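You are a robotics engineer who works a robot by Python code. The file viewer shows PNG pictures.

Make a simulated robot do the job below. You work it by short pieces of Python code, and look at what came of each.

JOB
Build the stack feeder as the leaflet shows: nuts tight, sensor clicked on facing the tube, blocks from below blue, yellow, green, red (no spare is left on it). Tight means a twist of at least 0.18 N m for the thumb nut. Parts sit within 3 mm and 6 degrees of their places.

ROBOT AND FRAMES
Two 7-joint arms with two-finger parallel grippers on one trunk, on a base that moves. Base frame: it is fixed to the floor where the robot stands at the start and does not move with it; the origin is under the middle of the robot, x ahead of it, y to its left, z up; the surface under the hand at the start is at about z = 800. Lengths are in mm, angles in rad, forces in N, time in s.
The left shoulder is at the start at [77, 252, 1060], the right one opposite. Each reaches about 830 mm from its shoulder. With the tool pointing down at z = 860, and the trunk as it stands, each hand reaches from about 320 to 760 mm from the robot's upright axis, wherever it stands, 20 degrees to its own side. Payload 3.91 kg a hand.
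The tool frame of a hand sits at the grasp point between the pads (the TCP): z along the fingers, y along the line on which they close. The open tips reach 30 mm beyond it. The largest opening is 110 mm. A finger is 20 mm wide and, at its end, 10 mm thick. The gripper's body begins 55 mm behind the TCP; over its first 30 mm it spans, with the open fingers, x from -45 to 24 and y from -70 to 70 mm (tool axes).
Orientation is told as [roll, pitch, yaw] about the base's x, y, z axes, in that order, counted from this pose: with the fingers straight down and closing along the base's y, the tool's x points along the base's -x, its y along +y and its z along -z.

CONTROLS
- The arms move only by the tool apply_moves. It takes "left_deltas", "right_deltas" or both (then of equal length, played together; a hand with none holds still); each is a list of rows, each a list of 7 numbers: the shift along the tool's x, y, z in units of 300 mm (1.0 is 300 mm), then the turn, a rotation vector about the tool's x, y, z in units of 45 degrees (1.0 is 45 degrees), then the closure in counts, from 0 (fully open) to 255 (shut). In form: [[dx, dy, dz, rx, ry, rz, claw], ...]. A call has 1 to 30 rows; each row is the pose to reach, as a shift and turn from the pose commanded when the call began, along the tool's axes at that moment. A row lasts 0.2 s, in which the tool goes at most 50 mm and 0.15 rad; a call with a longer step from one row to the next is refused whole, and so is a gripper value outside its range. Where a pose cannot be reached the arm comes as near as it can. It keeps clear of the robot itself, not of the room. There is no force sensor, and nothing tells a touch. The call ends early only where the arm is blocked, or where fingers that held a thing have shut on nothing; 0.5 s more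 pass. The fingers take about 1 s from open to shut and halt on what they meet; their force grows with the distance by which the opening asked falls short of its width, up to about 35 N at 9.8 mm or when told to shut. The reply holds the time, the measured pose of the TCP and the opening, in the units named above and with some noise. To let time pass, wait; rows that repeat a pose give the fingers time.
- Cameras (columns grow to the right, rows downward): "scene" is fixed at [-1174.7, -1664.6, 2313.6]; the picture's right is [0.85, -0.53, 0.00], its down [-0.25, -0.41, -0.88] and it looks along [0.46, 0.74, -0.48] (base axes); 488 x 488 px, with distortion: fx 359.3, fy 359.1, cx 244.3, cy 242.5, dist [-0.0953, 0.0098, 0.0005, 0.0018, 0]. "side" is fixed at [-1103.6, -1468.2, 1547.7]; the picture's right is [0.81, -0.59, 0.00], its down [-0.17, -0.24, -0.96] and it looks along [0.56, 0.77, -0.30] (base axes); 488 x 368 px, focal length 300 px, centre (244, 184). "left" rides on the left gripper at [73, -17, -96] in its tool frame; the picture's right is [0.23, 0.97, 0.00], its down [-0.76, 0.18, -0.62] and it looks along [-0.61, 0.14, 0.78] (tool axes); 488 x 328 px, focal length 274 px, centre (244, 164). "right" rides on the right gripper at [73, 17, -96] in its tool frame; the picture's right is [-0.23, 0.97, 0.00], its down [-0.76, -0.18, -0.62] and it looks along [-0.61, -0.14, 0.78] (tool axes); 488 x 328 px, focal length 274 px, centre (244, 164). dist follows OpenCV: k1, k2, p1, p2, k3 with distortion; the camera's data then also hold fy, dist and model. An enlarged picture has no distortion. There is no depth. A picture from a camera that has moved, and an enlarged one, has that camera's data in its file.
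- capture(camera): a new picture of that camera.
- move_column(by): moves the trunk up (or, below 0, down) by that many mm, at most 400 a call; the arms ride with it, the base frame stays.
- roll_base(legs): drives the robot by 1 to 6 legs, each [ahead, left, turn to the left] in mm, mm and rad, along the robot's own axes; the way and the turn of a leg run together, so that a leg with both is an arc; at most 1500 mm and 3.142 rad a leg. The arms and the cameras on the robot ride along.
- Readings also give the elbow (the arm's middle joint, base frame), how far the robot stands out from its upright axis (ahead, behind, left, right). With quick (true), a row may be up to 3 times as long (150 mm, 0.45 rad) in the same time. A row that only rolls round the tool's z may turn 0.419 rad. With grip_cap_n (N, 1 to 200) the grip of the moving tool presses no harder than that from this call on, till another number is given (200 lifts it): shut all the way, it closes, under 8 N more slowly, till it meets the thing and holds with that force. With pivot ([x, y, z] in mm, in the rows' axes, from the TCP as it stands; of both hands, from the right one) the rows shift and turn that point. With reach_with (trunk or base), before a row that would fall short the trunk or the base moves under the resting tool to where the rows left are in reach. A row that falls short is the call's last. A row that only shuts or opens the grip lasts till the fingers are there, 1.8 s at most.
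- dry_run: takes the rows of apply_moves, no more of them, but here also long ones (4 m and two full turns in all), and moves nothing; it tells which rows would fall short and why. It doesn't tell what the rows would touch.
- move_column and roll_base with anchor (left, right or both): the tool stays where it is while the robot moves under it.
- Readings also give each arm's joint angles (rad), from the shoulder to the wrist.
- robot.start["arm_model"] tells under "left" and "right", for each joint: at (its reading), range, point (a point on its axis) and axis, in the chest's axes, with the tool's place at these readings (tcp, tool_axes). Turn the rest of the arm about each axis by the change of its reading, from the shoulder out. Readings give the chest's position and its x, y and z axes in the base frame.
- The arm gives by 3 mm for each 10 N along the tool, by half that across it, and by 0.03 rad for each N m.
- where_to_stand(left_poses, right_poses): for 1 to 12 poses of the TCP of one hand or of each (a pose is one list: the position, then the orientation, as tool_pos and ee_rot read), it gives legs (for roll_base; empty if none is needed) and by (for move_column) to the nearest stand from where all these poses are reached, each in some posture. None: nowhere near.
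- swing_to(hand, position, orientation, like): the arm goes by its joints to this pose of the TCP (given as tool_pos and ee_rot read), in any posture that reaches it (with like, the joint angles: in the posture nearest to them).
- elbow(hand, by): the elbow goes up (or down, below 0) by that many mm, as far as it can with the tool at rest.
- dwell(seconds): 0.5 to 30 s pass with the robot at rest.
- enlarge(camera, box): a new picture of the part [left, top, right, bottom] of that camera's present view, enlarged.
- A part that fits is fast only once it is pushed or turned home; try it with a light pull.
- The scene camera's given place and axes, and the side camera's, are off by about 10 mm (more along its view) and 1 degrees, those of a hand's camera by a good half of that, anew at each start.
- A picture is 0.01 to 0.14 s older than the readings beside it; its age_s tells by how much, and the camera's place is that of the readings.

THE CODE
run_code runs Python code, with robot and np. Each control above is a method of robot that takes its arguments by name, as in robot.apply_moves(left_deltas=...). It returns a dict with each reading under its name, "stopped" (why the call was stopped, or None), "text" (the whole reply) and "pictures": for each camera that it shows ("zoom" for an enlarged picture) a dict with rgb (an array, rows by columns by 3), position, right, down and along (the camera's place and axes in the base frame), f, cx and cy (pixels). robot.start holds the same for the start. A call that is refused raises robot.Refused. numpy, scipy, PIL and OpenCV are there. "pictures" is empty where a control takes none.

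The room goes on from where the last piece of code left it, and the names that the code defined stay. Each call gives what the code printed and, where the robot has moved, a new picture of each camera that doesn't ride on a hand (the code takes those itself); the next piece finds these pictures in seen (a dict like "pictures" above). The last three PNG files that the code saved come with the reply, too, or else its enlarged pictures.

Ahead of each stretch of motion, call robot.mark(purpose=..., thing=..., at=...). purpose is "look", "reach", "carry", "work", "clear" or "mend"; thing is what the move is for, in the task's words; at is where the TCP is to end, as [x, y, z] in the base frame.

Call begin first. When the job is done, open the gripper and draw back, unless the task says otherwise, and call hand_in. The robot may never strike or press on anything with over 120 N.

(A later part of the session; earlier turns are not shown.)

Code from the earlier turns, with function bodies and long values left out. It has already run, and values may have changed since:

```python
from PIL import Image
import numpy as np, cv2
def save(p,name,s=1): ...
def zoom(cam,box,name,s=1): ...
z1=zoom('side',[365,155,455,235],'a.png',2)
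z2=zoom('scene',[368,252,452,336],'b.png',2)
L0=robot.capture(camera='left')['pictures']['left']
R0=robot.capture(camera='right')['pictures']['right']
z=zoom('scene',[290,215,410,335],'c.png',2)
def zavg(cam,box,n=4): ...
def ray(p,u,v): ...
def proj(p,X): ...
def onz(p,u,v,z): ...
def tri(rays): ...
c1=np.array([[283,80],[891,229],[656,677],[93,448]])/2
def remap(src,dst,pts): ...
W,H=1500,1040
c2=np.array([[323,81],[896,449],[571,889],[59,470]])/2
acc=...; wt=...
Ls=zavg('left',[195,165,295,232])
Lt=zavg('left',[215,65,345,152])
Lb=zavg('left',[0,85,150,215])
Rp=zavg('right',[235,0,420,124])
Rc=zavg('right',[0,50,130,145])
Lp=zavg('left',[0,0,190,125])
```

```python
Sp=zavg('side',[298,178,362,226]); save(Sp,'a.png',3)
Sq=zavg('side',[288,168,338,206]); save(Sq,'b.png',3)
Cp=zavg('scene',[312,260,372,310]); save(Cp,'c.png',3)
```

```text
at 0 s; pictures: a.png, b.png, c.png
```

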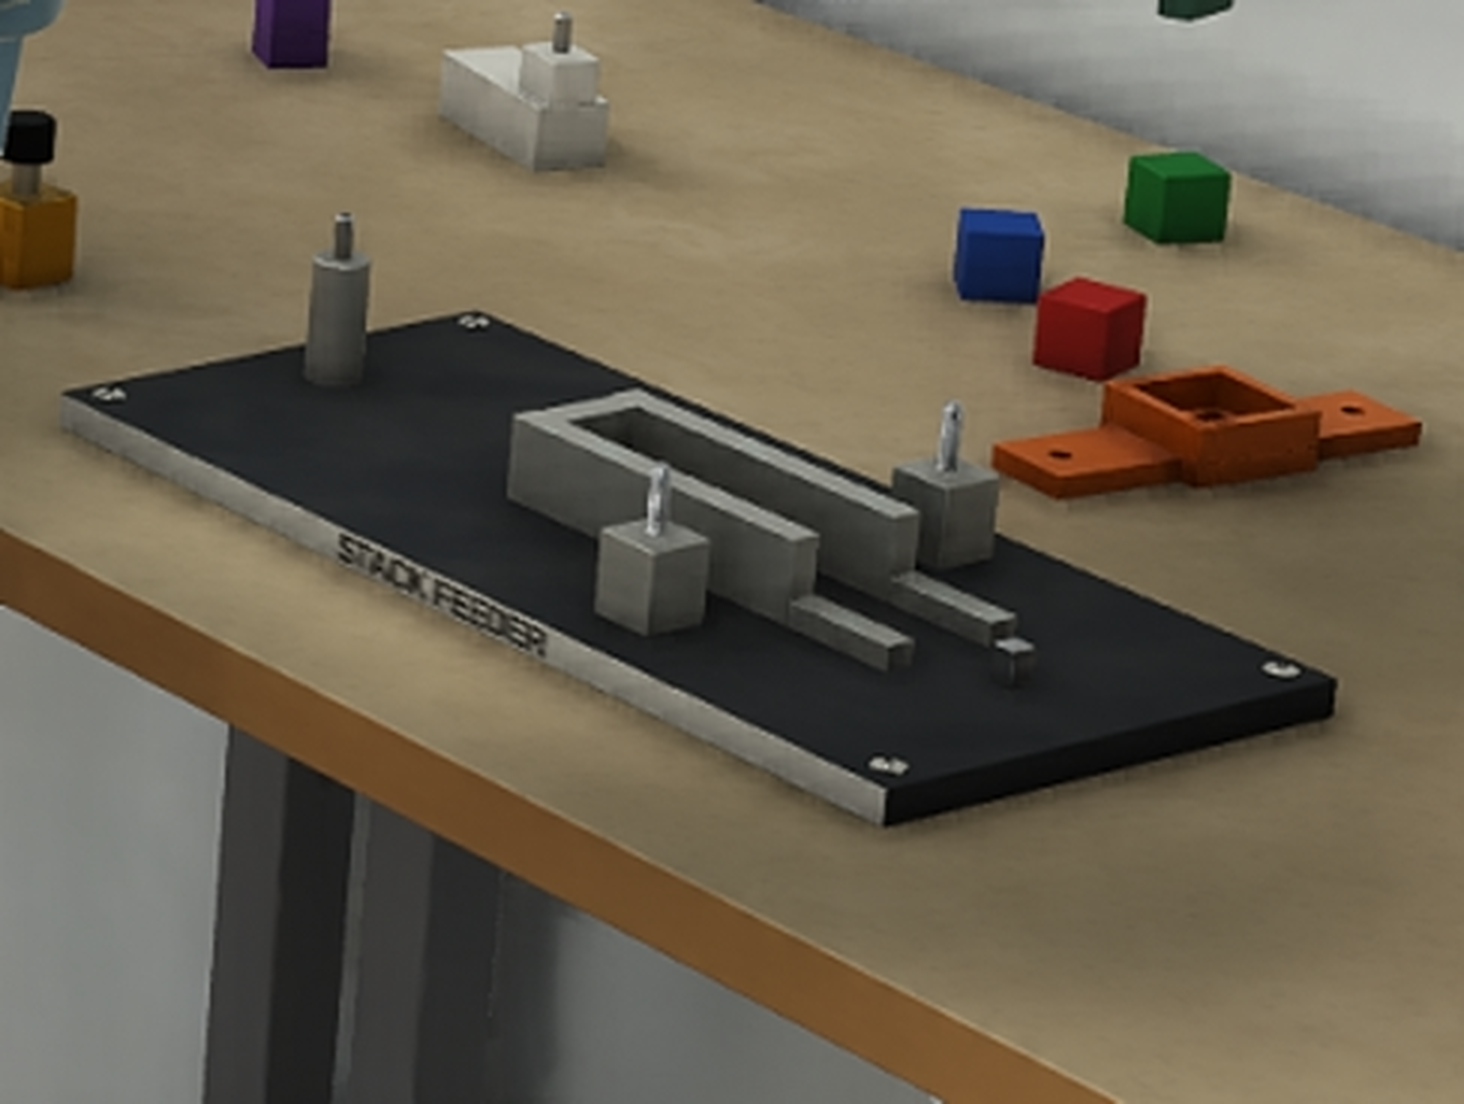

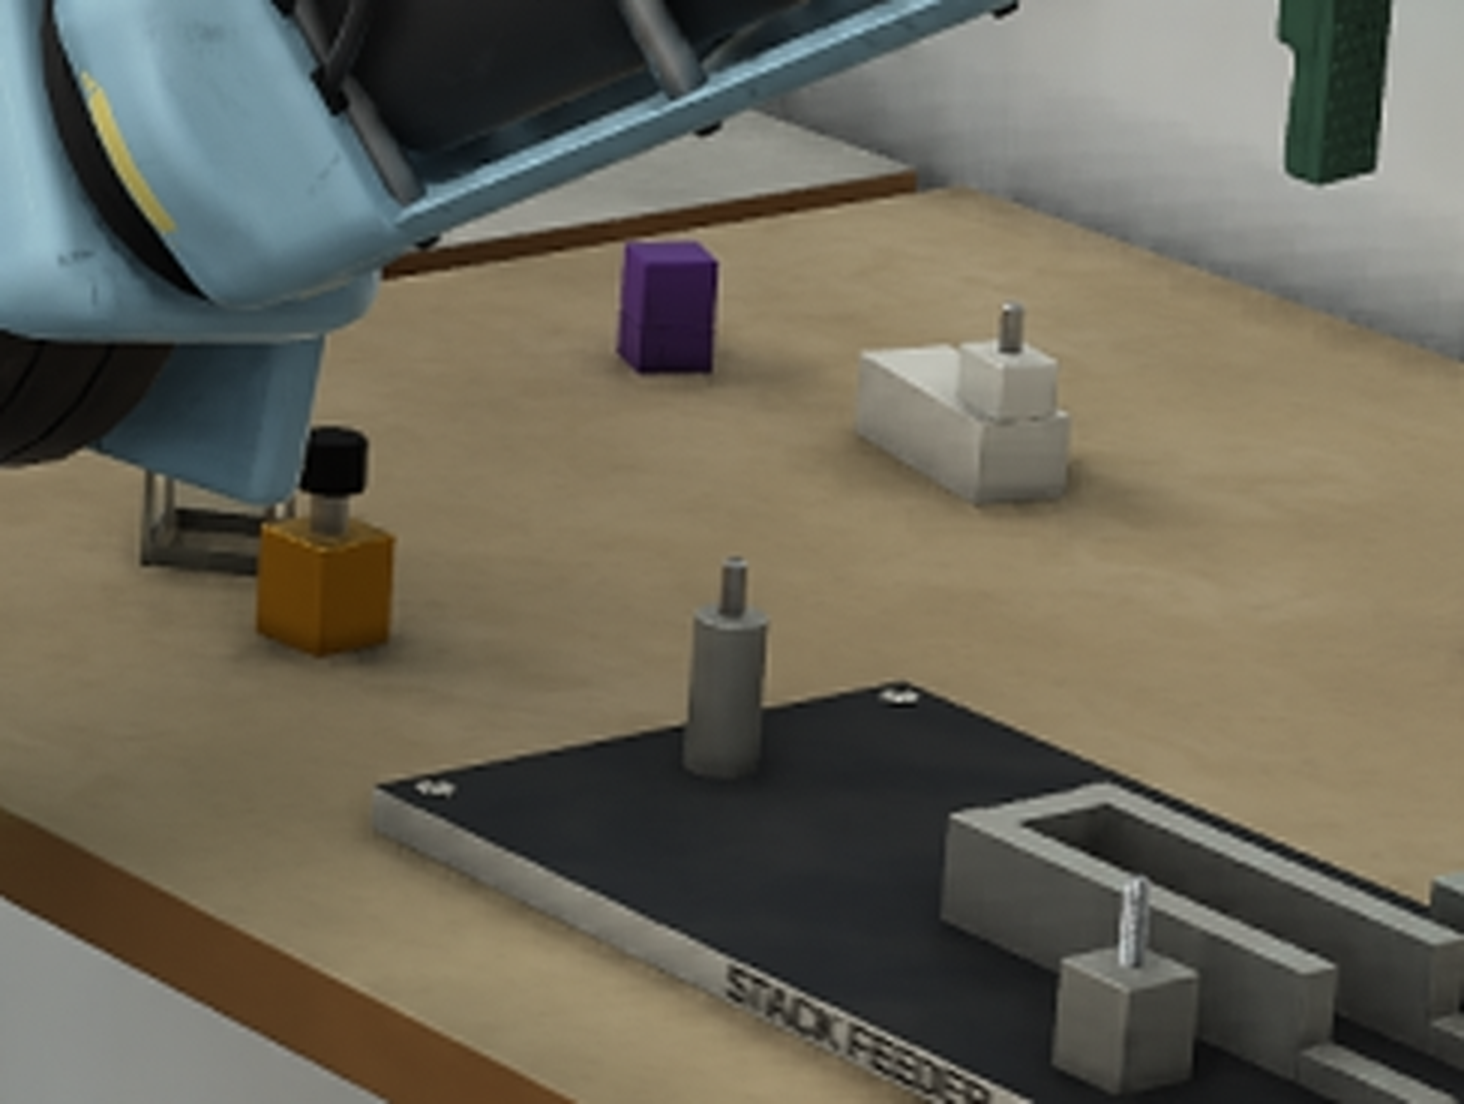

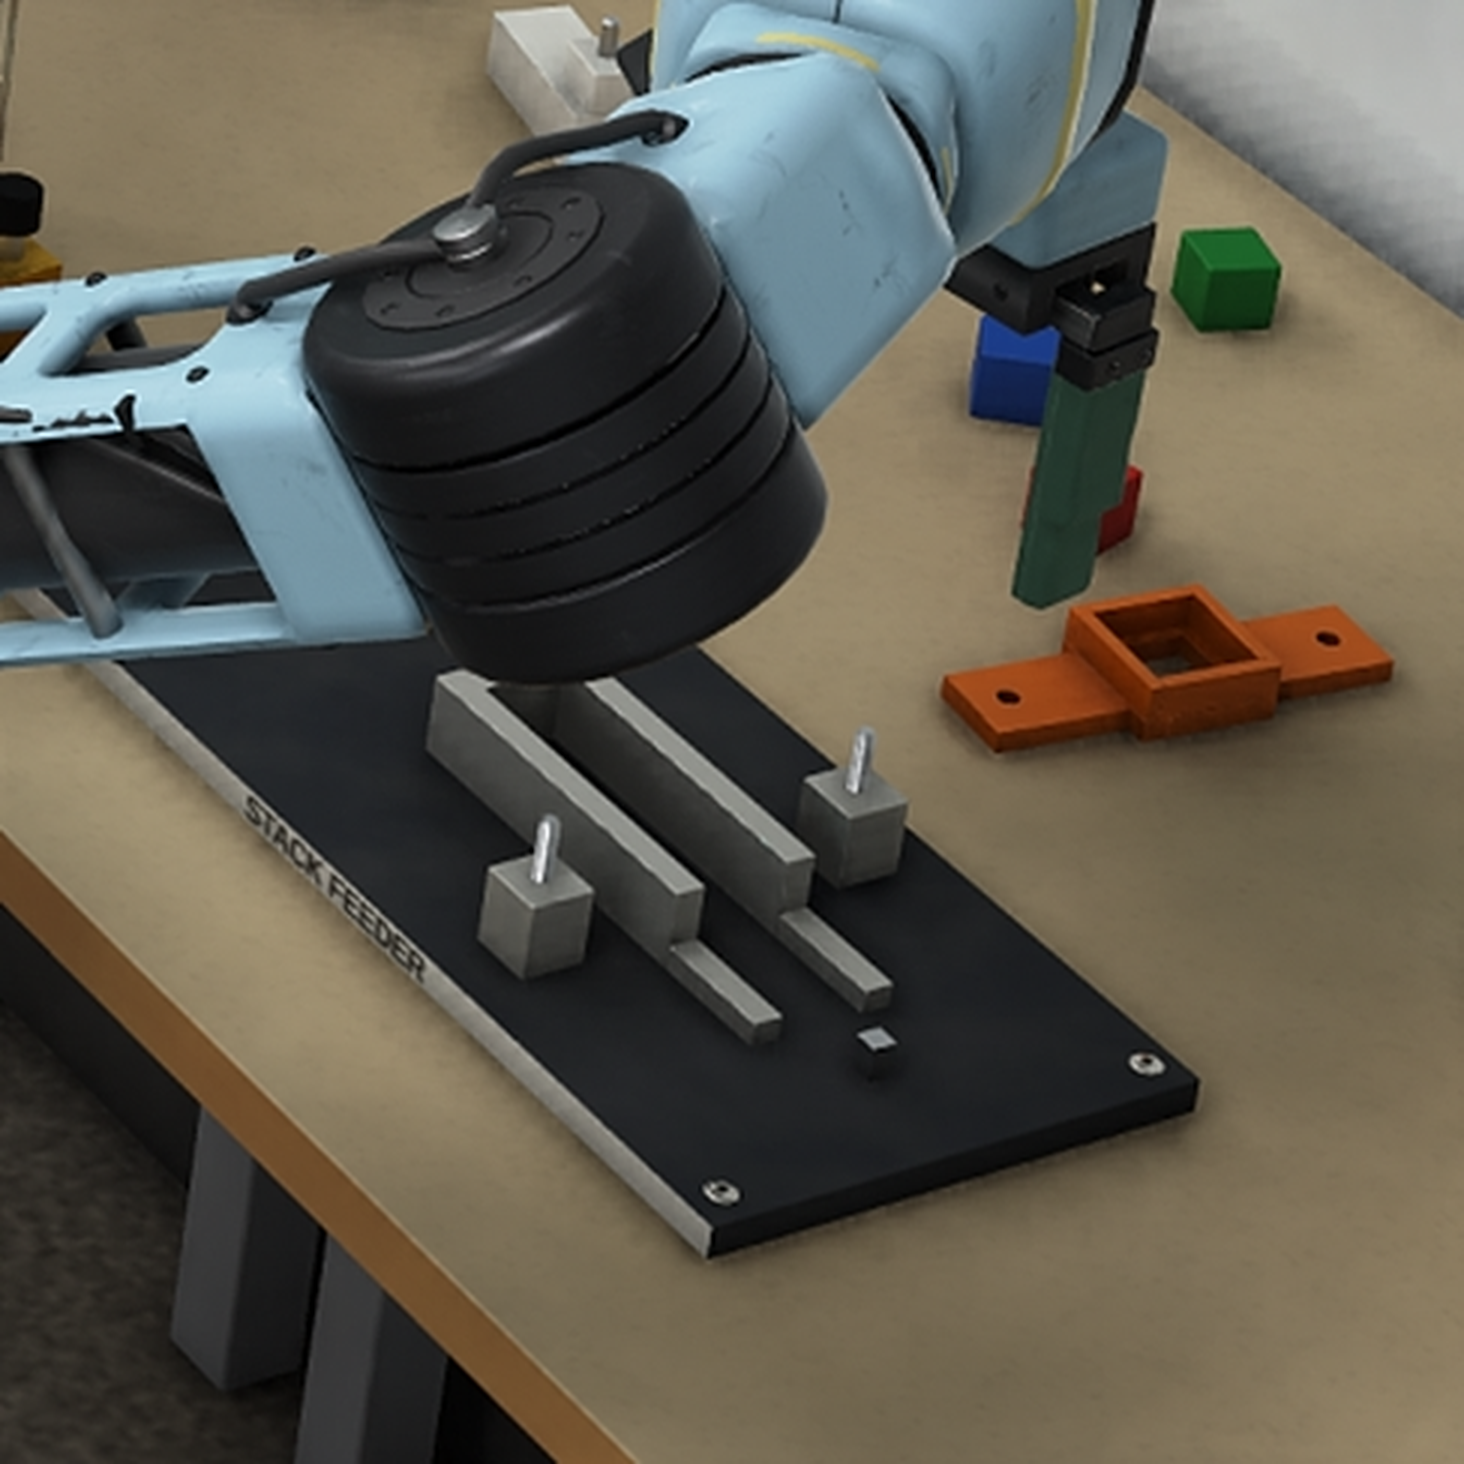

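```python
rs=[robot.capture(camera='left') for _ in range(12)]
print(rs[0].keys()); print(rs[0]['text'])
P=np.array([r['pictures']['left']['position'] for r in rs]); print(P.mean(0),P.std(0))
A=np.array([r['pictures']['left']['along'] for r in rs]); print(A.mean(0)*1000,A.std(0)*1000)
for nm,p in (('Ls',Ls),('Lt',Lt),('Lb',Lb),('Lp',Lp),('Rp',Rp),('Rc',Rc)): print(nm,p['position'],p['along']*1000,p['f'],p['cx'],p['cy'])
```

```text
dict_keys(['stopped', 'text', 'taken', 'pictures'])
taken
[ 359.4  -12.  1224.4] [0. 0. 0.]
[ 607.8  141.6 -781.4] [0. 0. 0.]
Ls [ 359.4  -12.  1224.4] [ 607.8  141.6 -781.4] 1338.3 239.1 -4.4
Lt [ 359.4  -12.  1224.4] [ 607.8  141.6 -781.4] 1029.5 108.9 372.3
Lb [ 359.4  -12.  1224.4] [ 607.8  141.6 -781.4] 691.9 615.6 199.3
Lp [ 359.4  -12.  1224.4] [ 607.8  141.6 -781.4] 704.4 626.7 421.2
Rp [ 339.  -391.4 1159.3] [ 607.6 -142.  -781.4] 723.4 23.7 432.6
Rc [ 339.  -391.4 1159.3] [ 607.6 -142.  -781.4] 946.8 842.4 393.6
at 0 s; pictures: none, as the robot has not moved
```

```python
from scipy.spatial.transform import Rotation as Rot
from scipy.optimize import least_squares
def camR(p):
    R=np.stack([p['right'],p['down'],p['along']],1); U,_,V=np.linalg.svd(R); return U@V
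MOUNT={c:np.zeros(6) for c in ('left','right','side','scene')}
def corr(p,cam,m=None):
    m=MOUNT[cam] if m is None else m
    R=camR(p); q={k:v for k,v in p.items()}
    q['position']=np.array(p['position'])+R@m[:3]; R2=R@Rot.from_rotvec(m[3:]).as_matrix()
    q['right'],q['down'],q['along']=R2.T; return q
OBS=[]
def add(p,cam,s,sig,**pts):
    for k,(u,v) in pts.items(): OBS.append((p,cam,k,u/s,v/s,sig))
add(Sp,'side',3,.7,sA=(108,394),sB=(473,321),sC=(888,765),sD=(1281,668),cB=(482,311),cC=(886,790),cD=(1337,680),post=(344,214),studN=(660,465),studF=(953,403),gN=(513,415),gF=(640,390),peg=(1014,645),bhN=(1060,455),bhF=(1352,410),spin=(562,14))
add(Cp,'scene',3,.7,sC=(721,1191),sD=(1146,1063),cC=(711,1231),cD=(1200,1077),studN=(549,818),studF=(864,730),peg=(877,1038),gN=(437,677),bhN=(1008,696),bhF=(1328,639),spin=(610,20))
add(Rp,'right',3,.5,studN=(783,174),studF=(695,934),peg=(147,555),gN=(1393,324),gF=(1303,650),giN=(1296,404),giF=(1250,592),sD=(14,941))
add(Lp,'left',3,.5,gN=(491,36),gF=(496,331),giN=(424,73),giF=(432,251),post=(1102,487),sA=(1368,18),sB=(1210,759),cB=(1255,814),bhN=(365,818))
add(R0,'right',2,.5,sC=(448,9),sB=(948,204),bhN=(685,311),cD=(461,250))
add(Lb,'left',2,.5,bhF=(215,341))
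add(Ls,'left',2,.5,spin=(166,390),senT=(772,465))
add(Sq,'side',3,.7,senT=(671,251),wT=(337,433))
add(Lt,'left',2,.5,wT=(281,246))
add(z,'scene',2,.7,senT=(291,283),wT=(179,383))
add(Rc,'right',2,.5,eyeS=(564,151))
add(z1,'side',2,.7,eyeS=(111,603),eyeB=(283,691),nut1=(199,693),nut2=(411,668))
add(z2,'scene',2,.7,eyeB=(151,903),nut1=(57,906),nut2=(299,878))
add(z,'scene',2,.7,eyeS=(626,837))
def BA(verbose=True):
    names=sorted({o[2] for o in OBS}); cams=list(MOUNT)
    X0=[tri([ray(corr(o[0],o[1]),o[3],o[4]) for o in OBS if o[2]==n])[0] for n in names]
    x0=np.concatenate([np.concatenate([MOUNT[c] for c in cams]),np.ravel(X0)])
    sg={'left':[3.5]*3+[.006]*3,'right':[3.5]*3+[.006]*3,'side':[7,7,14]+[.012]*3,'scene':[7,7,14]+[.012]*3}
    def res(x):
        r=[x[6*i:6*i+6]/sg[c] for i,c in enumerate(cams)]
        X=x[24:].reshape(-1,3);cache={}
        for p,c,n,u,v,s in OBS:
            if id(p) not in cache: i=cams.index(c); cache[id(p)]=corr(p,c,x[6*i:6*i+6])
            r.append((proj(cache[id(p)],X[names.index(n)])-[u,v])/s)
        g=lambda n:X[names.index(n)]
        zs=np.array([g(n)[2] for n in ('sA','sB','sC','sD')]); r.append((zs-zs.mean())/.1)
        zs=np.array([g(n)[2] for n in ('gN','gF','giN','giF')]); r.append((zs-zs.mean())/.1)
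        r.append([(g('studN')[2]-g('studF')[2])/.1,(g('bhN')[2]-g('bhF')[2])/.1,(g('nut1')[2]-g('nut2')[2])/.1,(g('eyeS')[2]-g('eyeB')[2])/.3])
        return np.concatenate(r)
    sol=least_squares(res,x0,x_scale='jac')
    for i,c in enumerate(cams): MOUNT[c]=sol.x[6*i:6*i+6]; print(c,MOUNT[c][:3],np.degrees(MOUNT[c][3:]))
    C=np.linalg.inv(sol.jac.T@sol.jac); sd=np.sqrt(np.diag(C))[24:].reshape(-1,3)
    PT=dict(zip(names,sol.x[24:].reshape(-1,3)))
    for n,s in zip(names,sd): print(n,PT[n],s)
    print('rms',np.sqrt(np.mean(sol.fun**2)))
    return PT
PT=BA()
```

```text
left [-1.65 -1.53  0.7 ] [-0.06 -0.34  0.21]
right [ 3.82  1.03 -3.29] [-0.09 -0.02  0.29]
side [ 2.93  6.34 -2.77] [-0.6   0.11  0.22]
scene [ 4.4   2.43 -9.61] [ 0.04  0.27 -0.  ]
bhF [ 747.37 -321.96  800.91] [3.81 3.05 3.25]
bhN [ 640.57 -291.69  800.92] [3.41 2.9  3.25]
cB [ 595.2  -101.1   803.35] [3.26 2.99 3.24]
cC [ 370.19 -432.27  806.46] [3.59 3.21 3.42]
cD [ 540.69 -455.41  804.48] [3.21 2.84 3.16]
eyeB [ 385.34 -751.36  808.75] [3.33 3.39 3.09]
eyeS [ 416.25 -622.13  808.74] [2.97 3.07 3.07]
gF [ 514.35 -228.72  831.39] [2.99 2.76 2.98]
gN [ 466.21 -221.51  831.38] [2.89 2.73 2.97]
giF [ 502.88 -237.41  831.34] [2.96 2.75 2.98]
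giN [ 474.63 -233.62  831.32] [2.91 2.73 2.98]
nut1 [ 334.87 -728.13  813.21] [3.85 3.56 3.55]
nut2 [ 466.38 -784.59  813.21] [4.32 3.68 3.55]
peg [ 462.79 -403.69  816.86] [2.92 2.69 3.06]
post [ 507.18 -117.15  859.34] [2.93 2.81 3.02]
sA [436.94 -87.42 805.94] [2.88 2.83 3.07]
sB [ 582.56 -110.21  805.93] [3.19 2.97 3.07]
sC [ 385.64 -421.08  805.95] [2.81 2.69 3.06]
sD [ 531.63 -443.36  805.94] [3.12 2.78 3.07]
senT [784.47 147.93 826.96] [4.7  4.25 3.6 ]
spin [769.31  12.6  846.35] [4.1  3.47 3.3 ]
studF [ 530.34 -328.72  852.72] [3.03 2.69 2.97]
studN [ 420.35 -311.51  852.72] [2.77 2.62 2.97]
wT [527.1   35.84 848.86] [3.06 3.17 3.14]
rms 0.43963807378924347
at 0 s; pictures: none, as the robot has not moved
```

```python
LF1=zavg('left',[20,82,205,206]); save(LF1,'a.png',3)
LF2=zavg('left',[300,128,485,252]); save(LF2,'b.png',3)
LF0=zavg('left',[0,0,488,328]); 
im=np.clip((LF0['rgb']/255)**0.6*255,0,255); save({'rgb':im},'c.png',3)
```

```text
at 0 s; pictures: a.png, b.png, c.png
```

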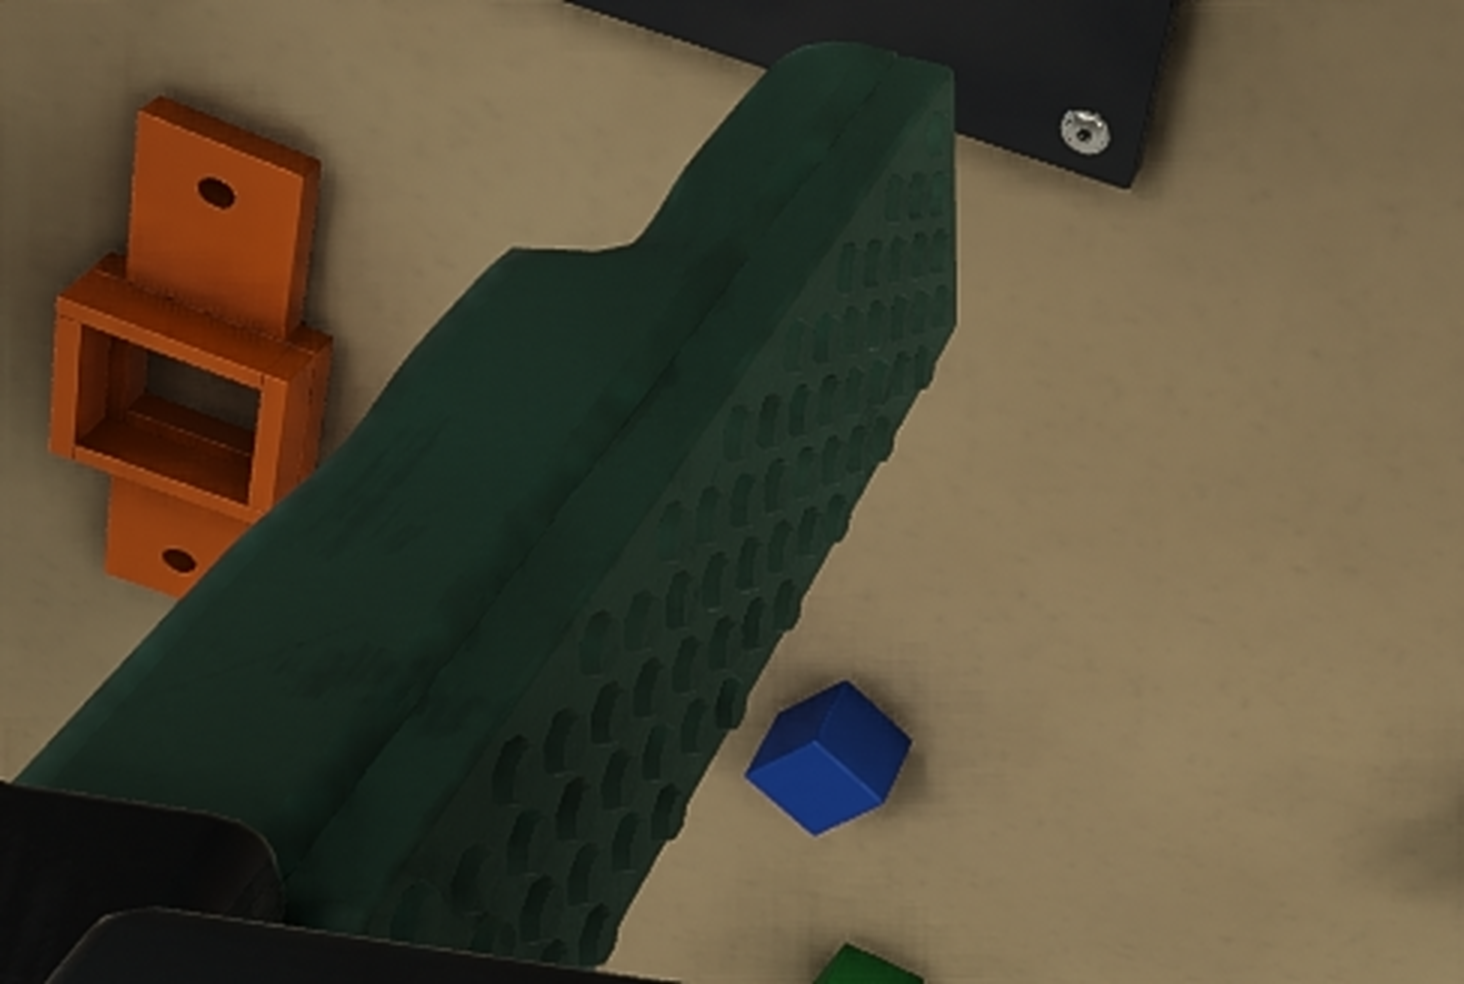

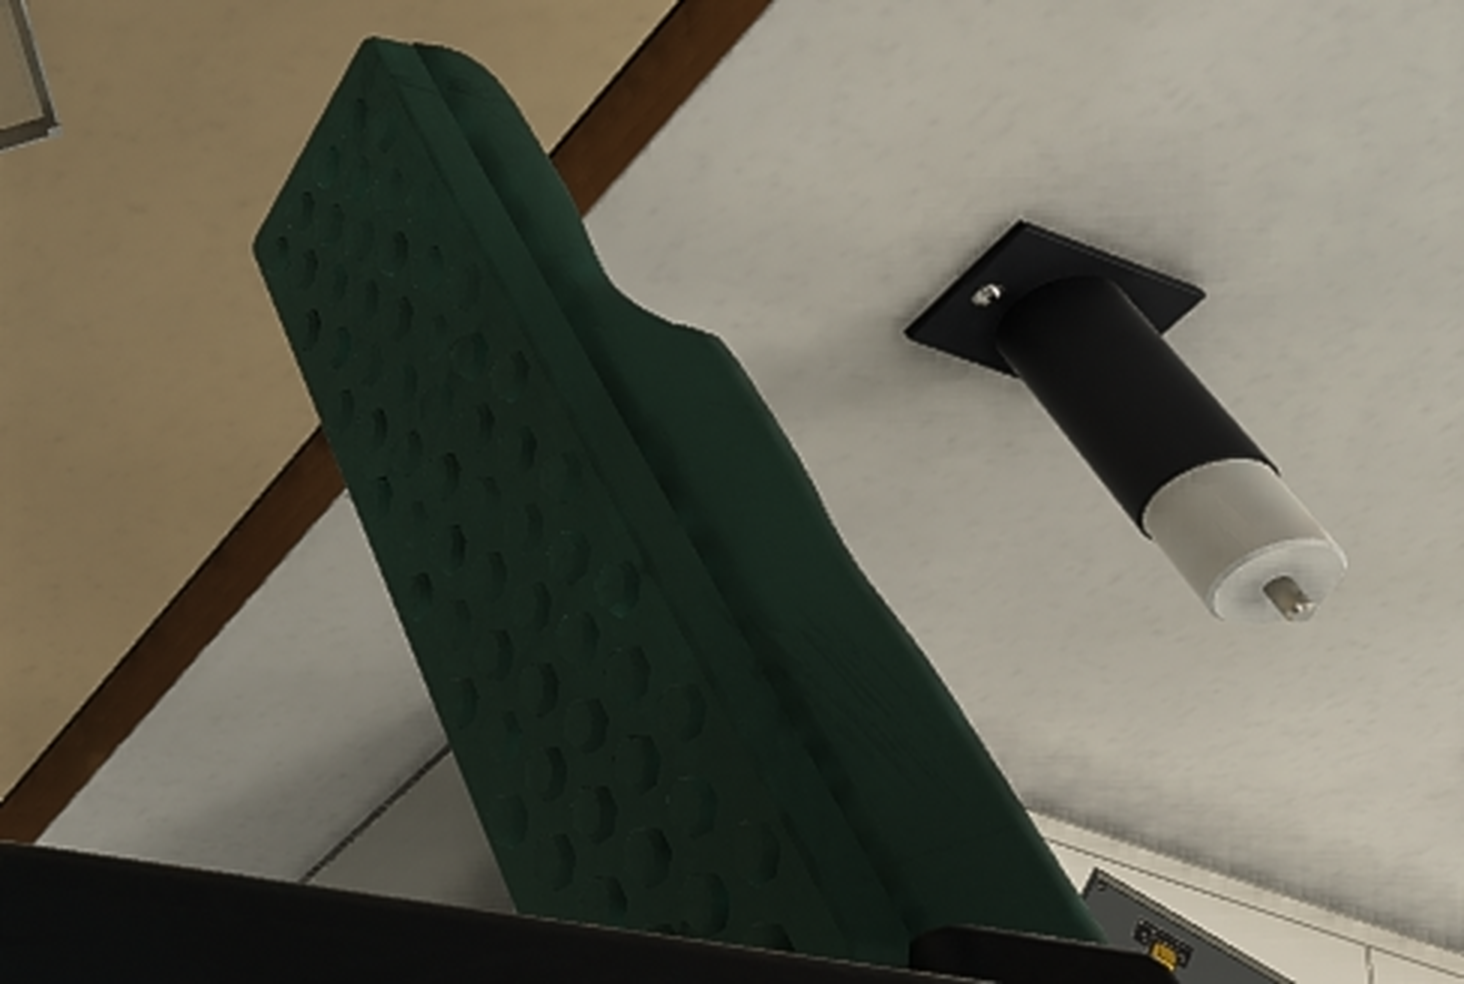

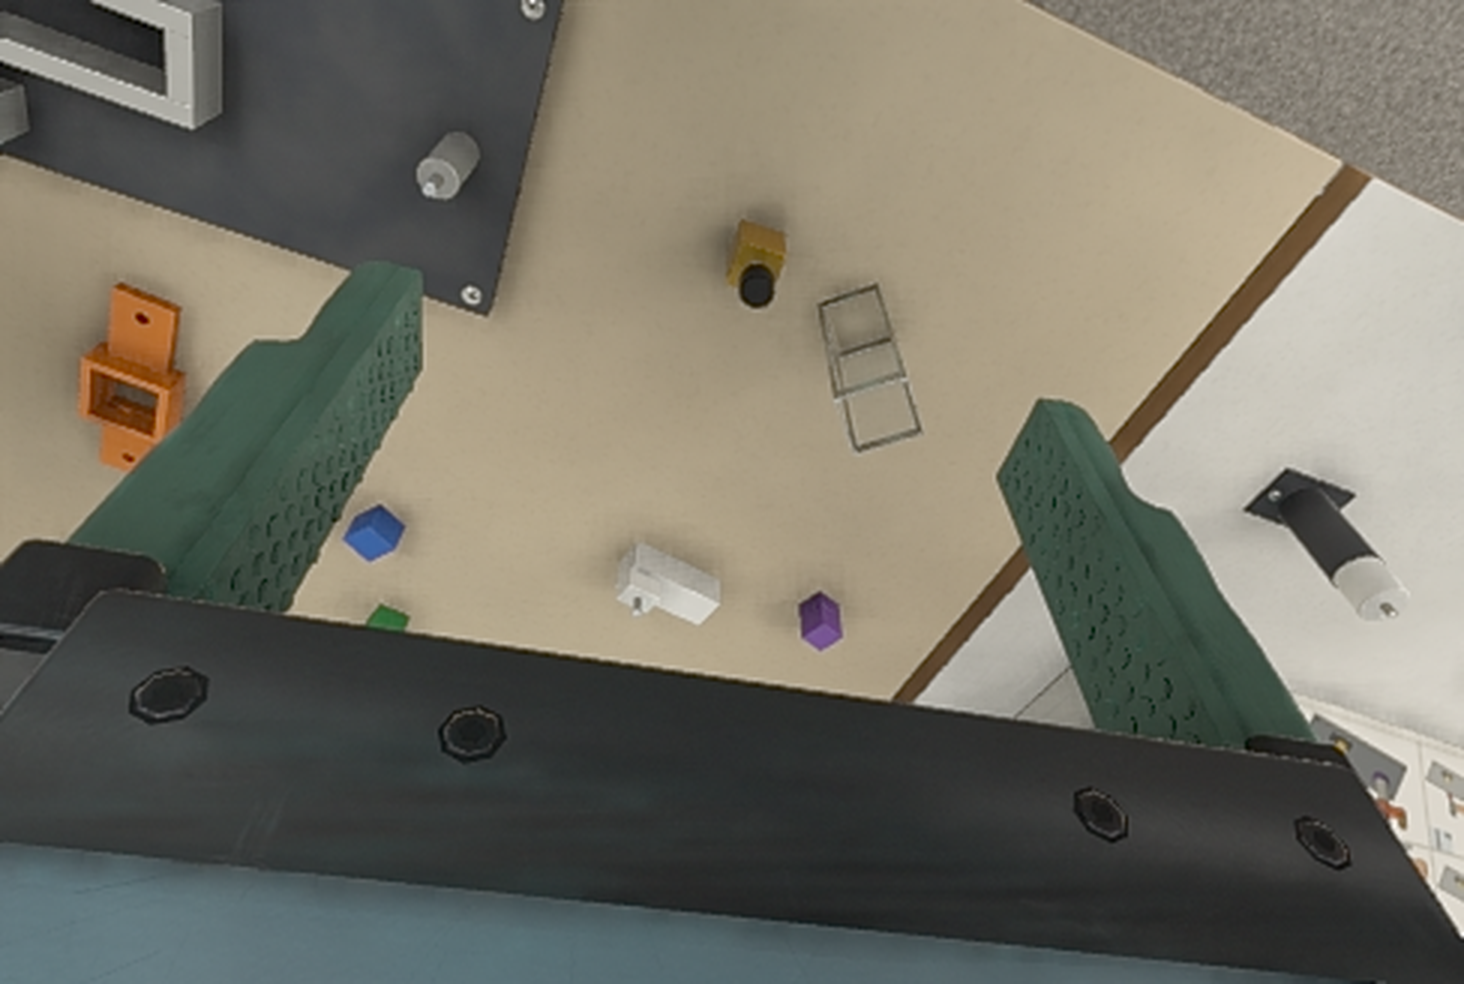

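```python
RF1=zavg('right',[3,124,188,248]); save(RF1,'a.png',3)
RF2=zavg('right',[283,76,468,200]); save(RF2,'b.png',3)
RF0=zavg('right',[0,0,488,328]); 
im=np.clip((RF0['rgb']/255)**0.7*255,0,255); save({'rgb':im},'c.png',3)
```

```text
at 0 s; pictures: a.png, b.png, c.png
```

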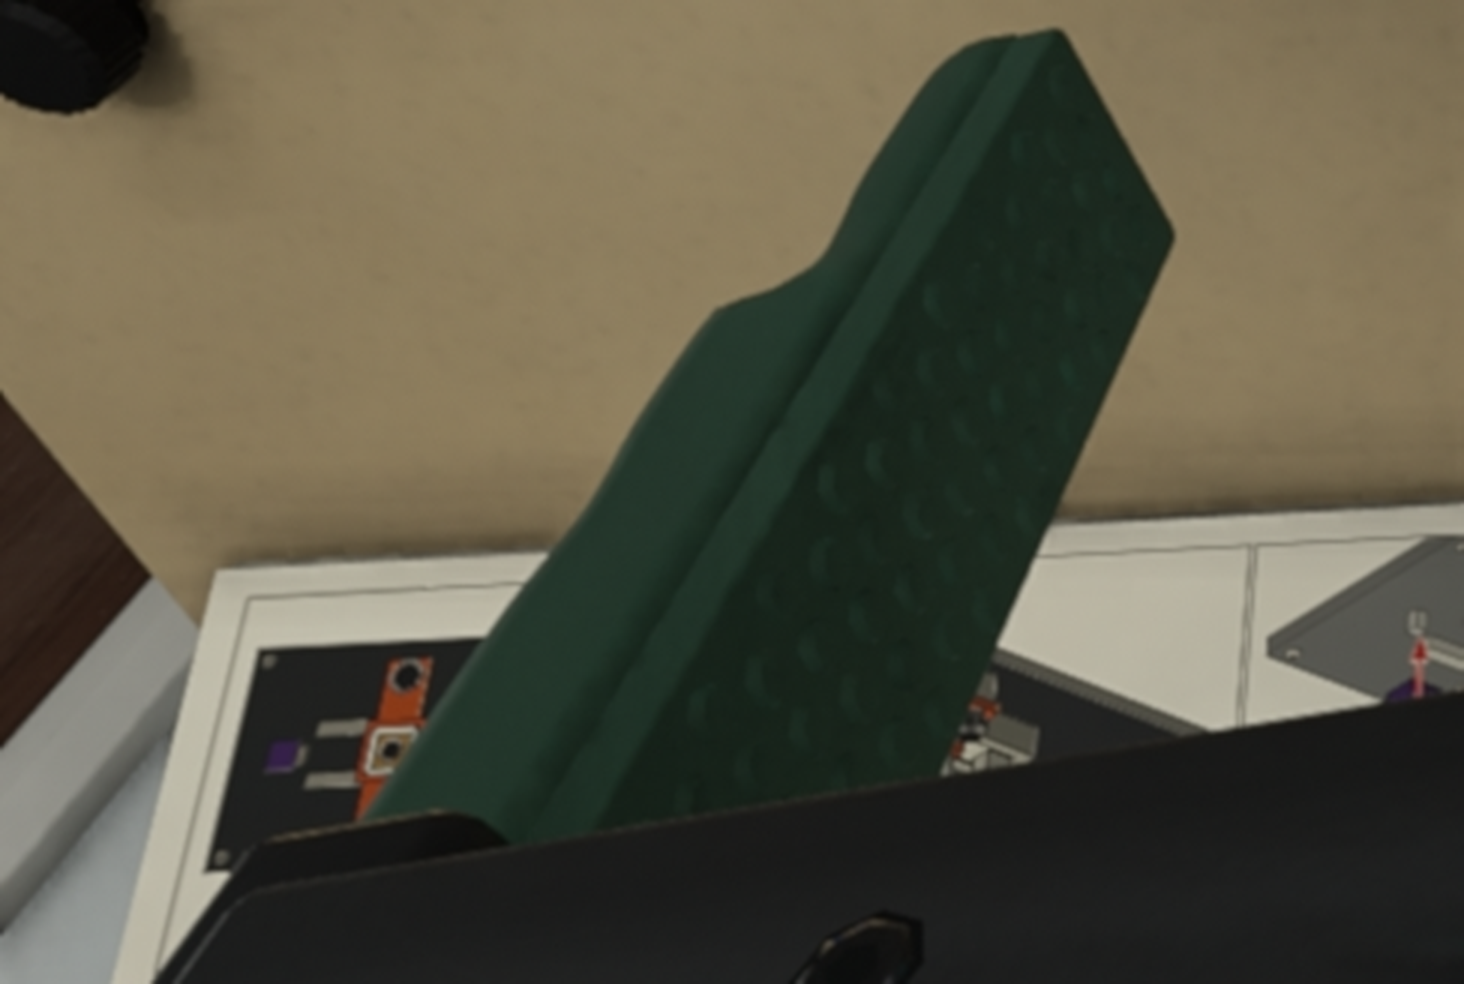

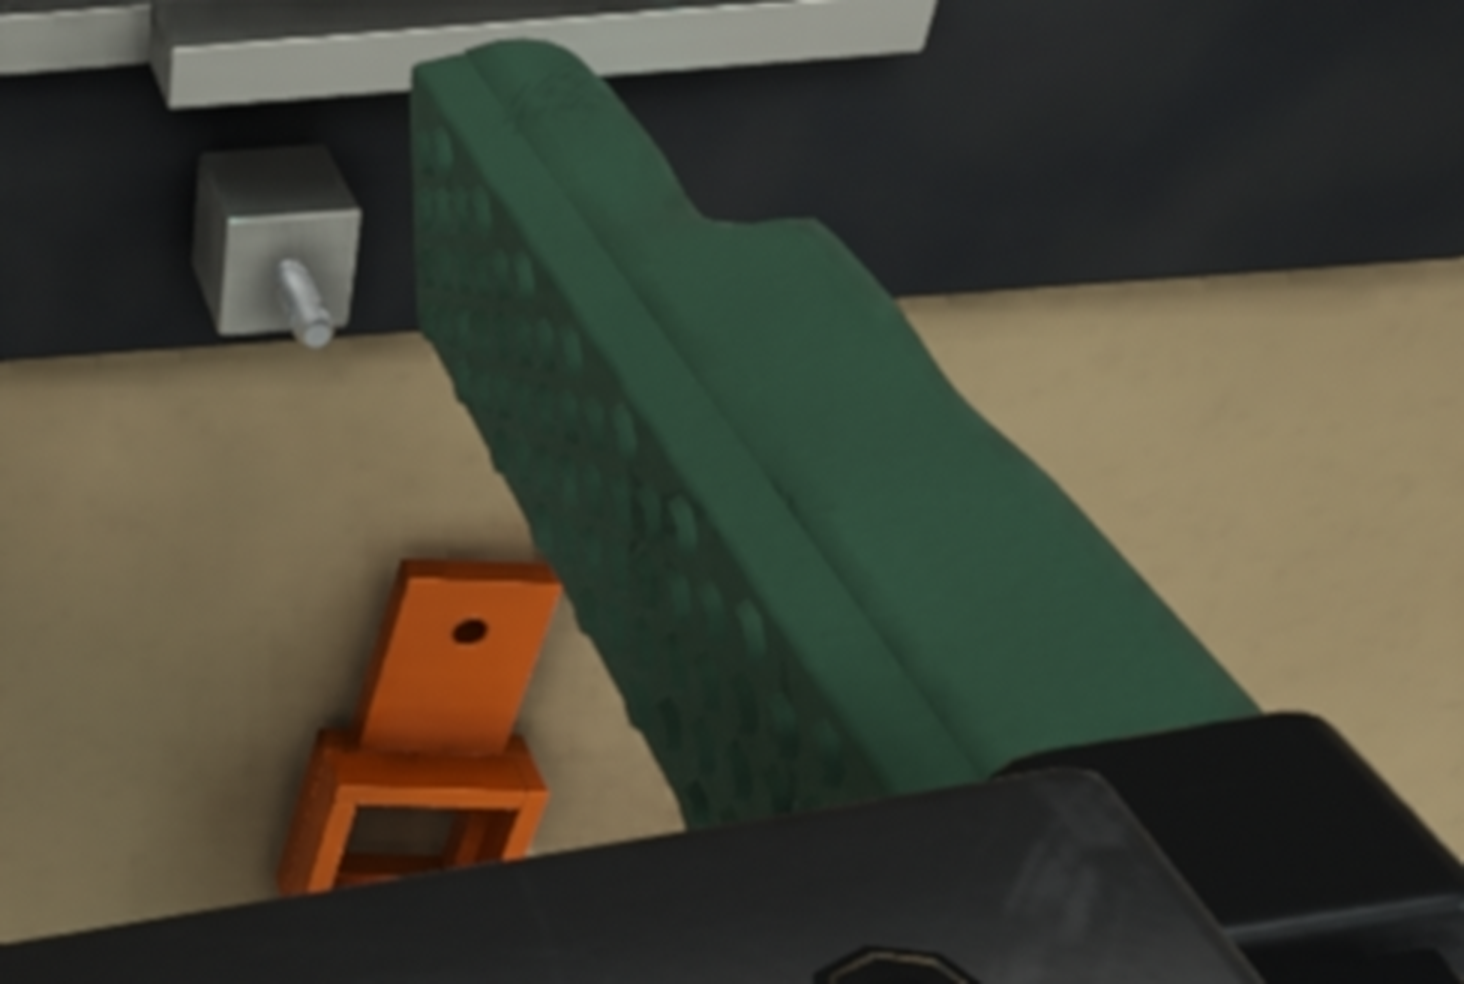

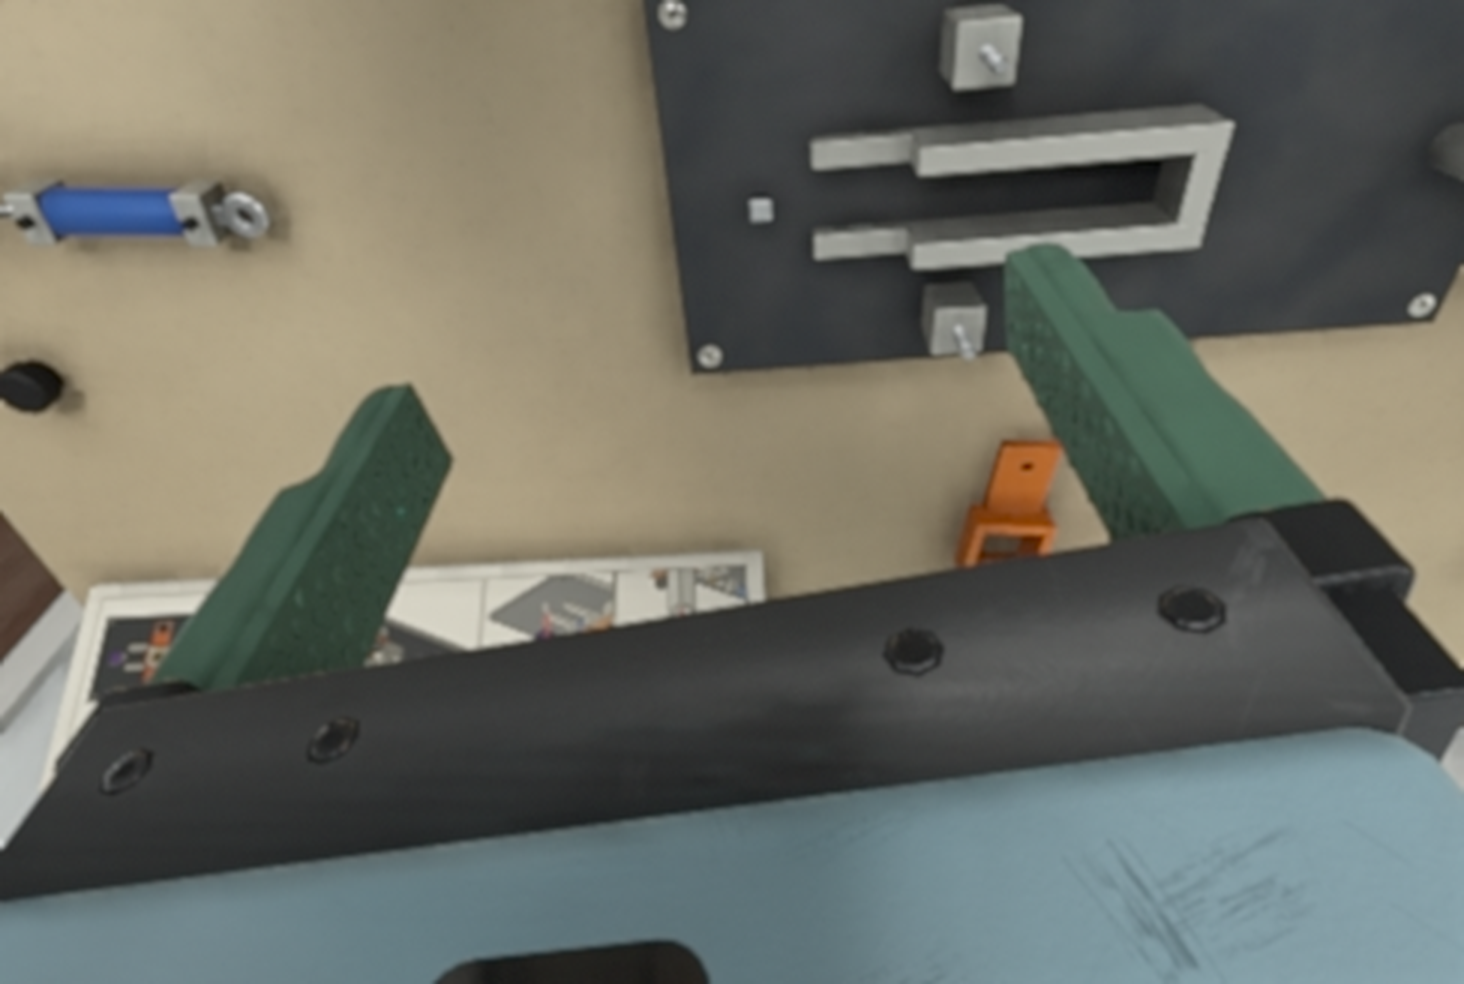

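```python
def nominal(h):
    s=1 if h=='left' else -1; a=0.2288; c,n=0.624,np.sqrt(1-.624**2)
    al=np.array([-c*np.cos(a),s*c*np.sin(a),n]); ri=np.array([s*np.sin(a),np.cos(a),0]); dn=np.cross(al,ri)
    return np.array([73.,-17.*s,-96.]),np.stack([ri,dn,al],1)
def intool(p,h):
    t,R=nominal(h); q=dict(p); q['position']=t; q['right'],q['down'],q['along']=R.T; return q
def toolpose(p,h):
    t,R=nominal(h); Rt=camR(p)@R.T; return np.array(p['position'])-Rt@t,Rt
R00=np.diag([-1.,1,-1])
def rpy(R): return Rot.from_matrix(R@R00.T).as_euler('xyz')
def Rof(r): return Rot.from_euler('xyz',r).as_matrix()@R00
for p,h in ((L0,'left'),(R0,'right')):
    t,R=toolpose(p,h); print(t,rpy(R)*1000)
GO=[]
def gadd(p,h,s,sig,**pts):
    q=intool(p,h)
    for k,(u,v) in pts.items(): GO.append((q,h,k,u/s,v/s,sig))
gadd(LF1,'left',3,.8,near_m=(955,68),far_m=(957,323),edge_m=(620,925),sh_m=(513,248))
gadd(LF2,'left',3,.8,near_p=(368,33),far_p=(252,246),edge_p=(518,911),sh_p=(716,335))
gadd(RF1,'right',3,.8,near_m=(1060,25),far_m=(1176,236),edge_m=(940,773),sh_m=(718,310))
gadd(RF2,'right',3,.8,near_p=(411,66),far_p=(420,329),edge_p=(688,828),sh_p=(815,219))
gadd(LF0,'left',3,.4,s2_m=(168,694),s1_m=(472,734),s1_p=(1101,814),s2_p=(1323,842))
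gadd(RF0,'right',3,.4,s2_m=(127,770),s1_m=(333,739),s1_p=(913,651),s2_p=(1192,609))
G0=np.array([10,55.2,30, 24,25,45,-60, 10,70,0]); GS=np.array([.4,.3,.3, 3,20,20,10, 3,10,20])
def gres(mounts,g):
    r=[(g-G0)/GS];cache={}
    for p,h,k,u,v,s in GO:
        if id(p) not in cache: cache[id(p)]=corr(p,h,mounts[h])
        q=cache[id(p)]; n,sd=k.split('_'); y=1 if sd=='p' else -1
        if n=='edge':
            a,b=proj(q,[-g[0],y*g[1],30]),proj(q,[-g[0],y*g[1],-20]); d=(b-a)/np.linalg.norm(b-a); w=np.array([u,v])-a
            r.append([(w[0]*d[1]-w[1]*d[0])/s]); continue
        X={'near':[g[0],y*g[1],g[2]],'far':[-g[0],y*g[1],g[2]],'s1':[g[3],y*g[4],g[6]],'s2':[g[3],y*g[5],g[6]],'sh':[g[7],y*g[8],g[9]]}[n]
        r.append((proj(q,X)-[u,v])/s)
    return np.concatenate(r)
sg=np.array([3.5]*3+[.006]*3)
sol=least_squares(lambda x:np.concatenate([x[:6]/sg,x[6:12]/sg,gres({'left':x[:6],'right':x[6:12]},x[12:])]),np.r_[np.zeros(12),G0],x_scale='jac')
sd=np.sqrt(np.diag(np.linalg.inv(sol.jac.T@sol.jac)))
x=sol.x; print(x[:3],np.degrees(x[3:6]),x[6:9],np.degrees(x[9:12]),x[12:]); print(sd[:3],np.degrees(sd[3:6])); print(sol.fun)
```

```text
[ 432.4     5.01 1128.4 ] [-0.29 -0.12  0.55]
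[ 411.98 -408.46 1063.3 ] [-1.19  0.29  0.74]
[ 0.   -2.01 -3.63] [-0.62 -0.22  0.24] [ 5.15  3.77 -8.25] [ 0.14 -0.1   0.13] [  9.63  54.99  30.08  22.74  24.89  45.39 -62.55   9.47  68.89   1.65]
[0.24 0.4  0.8 ] [0.14 0.09 0.05]
[ 0.   -0.58 -1.04 -1.8  -0.65  0.69  1.47  1.08 -2.36  0.41 -0.28  0.38 -0.93 -0.71  0.26 -0.42 -0.01  0.02 -0.26 -0.18 -0.11  0.08 -0.62 -1.01 -0.09  1.9
  0.06 -0.26 -0.55  0.14  0.18  0.    0.15 -0.12  0.53  0.2   0.43  0.45  0.55  0.31  0.3   0.37 -0.86 -0.27  0.2  -0.69 -1.64 -0.36 -0.18  1.15  0.33  0.22
  0.17 -0.64 -0.3  -0.13 -0.1   0.29 -0.55  0.28 -0.01  0.04  0.37  0.11  0.02 -0.05]
at 0 s; pictures: none, as the robot has not moved
```

```python
MOUNT['left']=x[:6].copy(); MOUNT['right']=x[6:12].copy(); GP=x[12:].copy()
POSEN={}
def pid(p,c): return (c,)+tuple(np.round(p['position'],1))+tuple(np.round(p['along'],4))
def cw(p,c,m=None,e=None):
    q=corr(p,c,m)
    if c in ('left','right'):
        e=POSEN.get(pid(p,c),np.zeros(6)) if e is None else e
        t,_=toolpose(p,c); Re=Rot.from_rotvec(e[3:]).as_matrix()
        q['position']=t+e[:3]+Re@(q['position']-t)
        for k in ('right','down','along'): q[k]=Re@q[k]
    return q
CONS=[(('sA','sB','sC','sD'),.1),(('gN','gF','giN','giF'),.1),(('studN','studF'),.1),(('bhN','bhF'),.1),(('nut1','nut2'),.1),(('eyeS','eyeB'),.3)]
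PSIG=np.array([.5]*3+[.0012]*3)
def BA(show=None):
    global GP
    from collections import Counter
    cnt=Counter(n for n,_ in {(o[2],pid(o[0],o[1])) for o in OBS})
    obs=[o for o in OBS if cnt[o[2]]>1]
    names=sorted({o[2] for o in obs}); cams=list(MOUNT)
    pids=sorted({pid(o[0],o[1]) for o in obs if o[1] in('left','right')})
    X0=[tri([ray(cw(o[0],o[1]),o[3],o[4]) for o in obs if o[2]==n])[0] for n in names]
    x0=np.concatenate([np.concatenate([MOUNT[c] for c in cams]),GP,np.concatenate([POSEN.get(k,np.zeros(6)) for k in pids]),np.ravel(X0)])
    n1=34+6*len(pids)
    sg={'left':[4.5]*3+[.006]*3,'right':[4.5]*3+[.006]*3,'side':[7,7,14]+[.012]*3,'scene':[7,7,14]+[.012]*3}
    groups={}
    for o in obs: groups.setdefault(id(o[0]),[]).append(o)
    groups=[(g[0][0],g[0][1],[names.index(o[2]) for o in g],np.array([o[3:5] for o in g]),np.array([[o[5]] for o in g])) for g in groups.values()]
    def res(x,rep=False):
        M={c:x[6*i:6*i+6] for i,c in enumerate(cams)}
        r=[M[c]/sg[c] for c in cams]+[gres(M,x[24:34])]
        E=x[34:n1].reshape(-1,6); r.append((E/PSIG).ravel())
        X=x[n1:].reshape(-1,3)
        for p,c,ix,uv,s in groups:
            e=E[pids.index(pid(p,c))] if c in('left','right') else None
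            rr=(proj(cw(p,c,M[c],e),X[ix])-uv)/s; r.append(rr.ravel())
            if rep:
                for i,q in zip(ix,rr):
                    if np.abs(q).max()>2.5: print('  outlier',c,names[i],q)
        for ns,s in CONS:
            zs=np.array([X[names.index(n),2] for n in ns if n in names])
            if len(zs)>1: r.append((zs-zs.mean())/s)
        return np.concatenate(r)
    sol=least_squares(res,x0,x_scale='jac',max_nfev=6); res(sol.x,True)
    for i,c in enumerate(cams): MOUNT[c]=sol.x[6*i:6*i+6]; print(c,MOUNT[c][:3],np.degrees(MOUNT[c][3:]))
    GP=sol.x[24:34]; print('GP',GP)
    for k,e in zip(pids,sol.x[34:n1].reshape(-1,6)): POSEN[k]=e; print(k[0],np.array(k[1:4]),e[:3],e[3:]*1000)
    C=np.linalg.inv(sol.jac.T@sol.jac); sd=np.sqrt(np.diag(C))[n1:].reshape(-1,3)
    PT=dict(zip(names,sol.x[n1:].reshape(-1,3)))
    for n,s in zip(names,sd):
        if show is None or any(n.startswith(k) for k in show): print(n,PT[n],s)
    print('rms',np.sqrt(np.mean(sol.fun**2)))
    return PT
add(RF2,'right',3,.5,bhN=(469,631))
add(Ls,'left',2,.5,sl_a=(163,226),sl_b=(439,355),sl_c=(371,424),sl_a0=(174,150),sl_b0=(440,280),slk_a=(146,293),slk_b=(243,337),slk_c=(199,384),slk_d=(104,340))
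add(Sq,'side',3,.9,sl_a=(979,423),sl_b=(861,353),sl_c=(950,346),sl_a0=(976,505),sl_b0=(857,431),slk_a=(1001,366),slk_b=(961,344),slk_d=(1058,360),post=(736,560),spin=(1013,305))
CONS+= [(('sl_a','sl_b','sl_c'),.1),(('sl_a0','sl_b0'),.1),(('slk_a','slk_b','slk_c','slk_d'),.1)]
PT=BA()
```

```text
left [ 0.05 -1.68 -4.07] [-0.5  -0.24  0.25]
right [ 5.1   3.96 -8.72] [ 0.16 -0.07  0.15]
side [-0.84  4.85 -8.04] [-0.52  0.12  0.2 ]
scene [  0.96   1.49 -16.98] [0.13 0.27 0.02]
GP [  9.66  55.13  30.05  22.84  24.89  45.41 -62.98   9.44  69.11   1.56]
left [ 359.4  -12.  1224.4] [-0.31 -0.14 -0.18] [-0.52  1.21  0.13]
right [ 339.  -391.4 1159.3] [0.33 0.18 0.19] [ 0.72 -0.97 -0.94]
bhF [ 747.22 -320.04  805.  ] [1.63 0.73 1.62]
bhN [ 639.87 -289.65  805.  ] [1.34 0.6  1.61]
cB [594.28 -98.84 807.84] [1.25 0.65 1.68]
cC [ 368.78 -430.69  810.37] [2.47 1.91 2.21]
cD [ 539.47 -454.05  808.65] [1.3  0.93 1.64]
eyeB [ 382.82 -751.12  813.11] [1.74 1.71 1.57]
eyeS [ 414.74 -621.62  813.11] [0.89 1.27 1.52]
gF [ 513.22 -226.47  835.45] [0.97 0.53 1.37]
gN [ 464.99 -219.16  835.44] [0.88 0.52 1.37]
giF [ 501.73 -235.14  835.39] [0.94 0.53 1.37]
giN [ 473.42 -231.29  835.37] [0.9  0.53 1.37]
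nut1 [ 332.81 -727.55  817.13] [2.82 2.08 2.39]
nut2 [ 464.62 -784.1   817.13] [3.13 2.15 2.4 ]
peg [ 461.49 -402.18  821.  ] [0.92 0.66 1.55]
post [ 505.84 -115.11  863.51] [0.93 0.55 1.44]
sA [435.77 -85.16 810.21] [0.87 0.58 1.48]
sB [ 581.59 -107.94  810.22] [1.15 0.62 1.49]
sC [ 383.93 -419.74  810.22] [0.88 0.78 1.48]
sD [ 530.38 -441.98  810.21] [1.07 0.77 1.48]
senT [784.71 150.99 831.94] [2.41 1.48 2.05]
sl_a [752.64   9.12 821.03] [1.91 0.88 1.82]
sl_a0 [752.83   9.27 797.26] [1.93 0.9  1.89]
sl_b [778.12  73.9  821.01] [2.05 1.1  1.82]
sl_b0 [778.87  73.99 797.26] [2.07 1.12 1.9 ]
sl_c [803.47  63.76 821.01] [2.17 1.09 1.82]
slk_a [756.84   7.64 837.01] [1.86 0.87 1.72]
slk_b [765.31  29.3  837.  ] [1.91 0.93 1.72]
slk_d [772.67   1.09 837.01] [1.93 0.86 1.72]
spin [769.15  15.04 851.21] [1.9  0.89 1.69]
studF [ 529.39 -326.87  856.89] [1.06 0.57 1.48]
studN [ 419.05 -309.54  856.88] [0.79 0.53 1.48]
wT [525.58  37.93 853.75] [1.01 0.76 1.61]
rms 0.48766054958723476
at 0 s; pictures: none, as the robot has not moved
```

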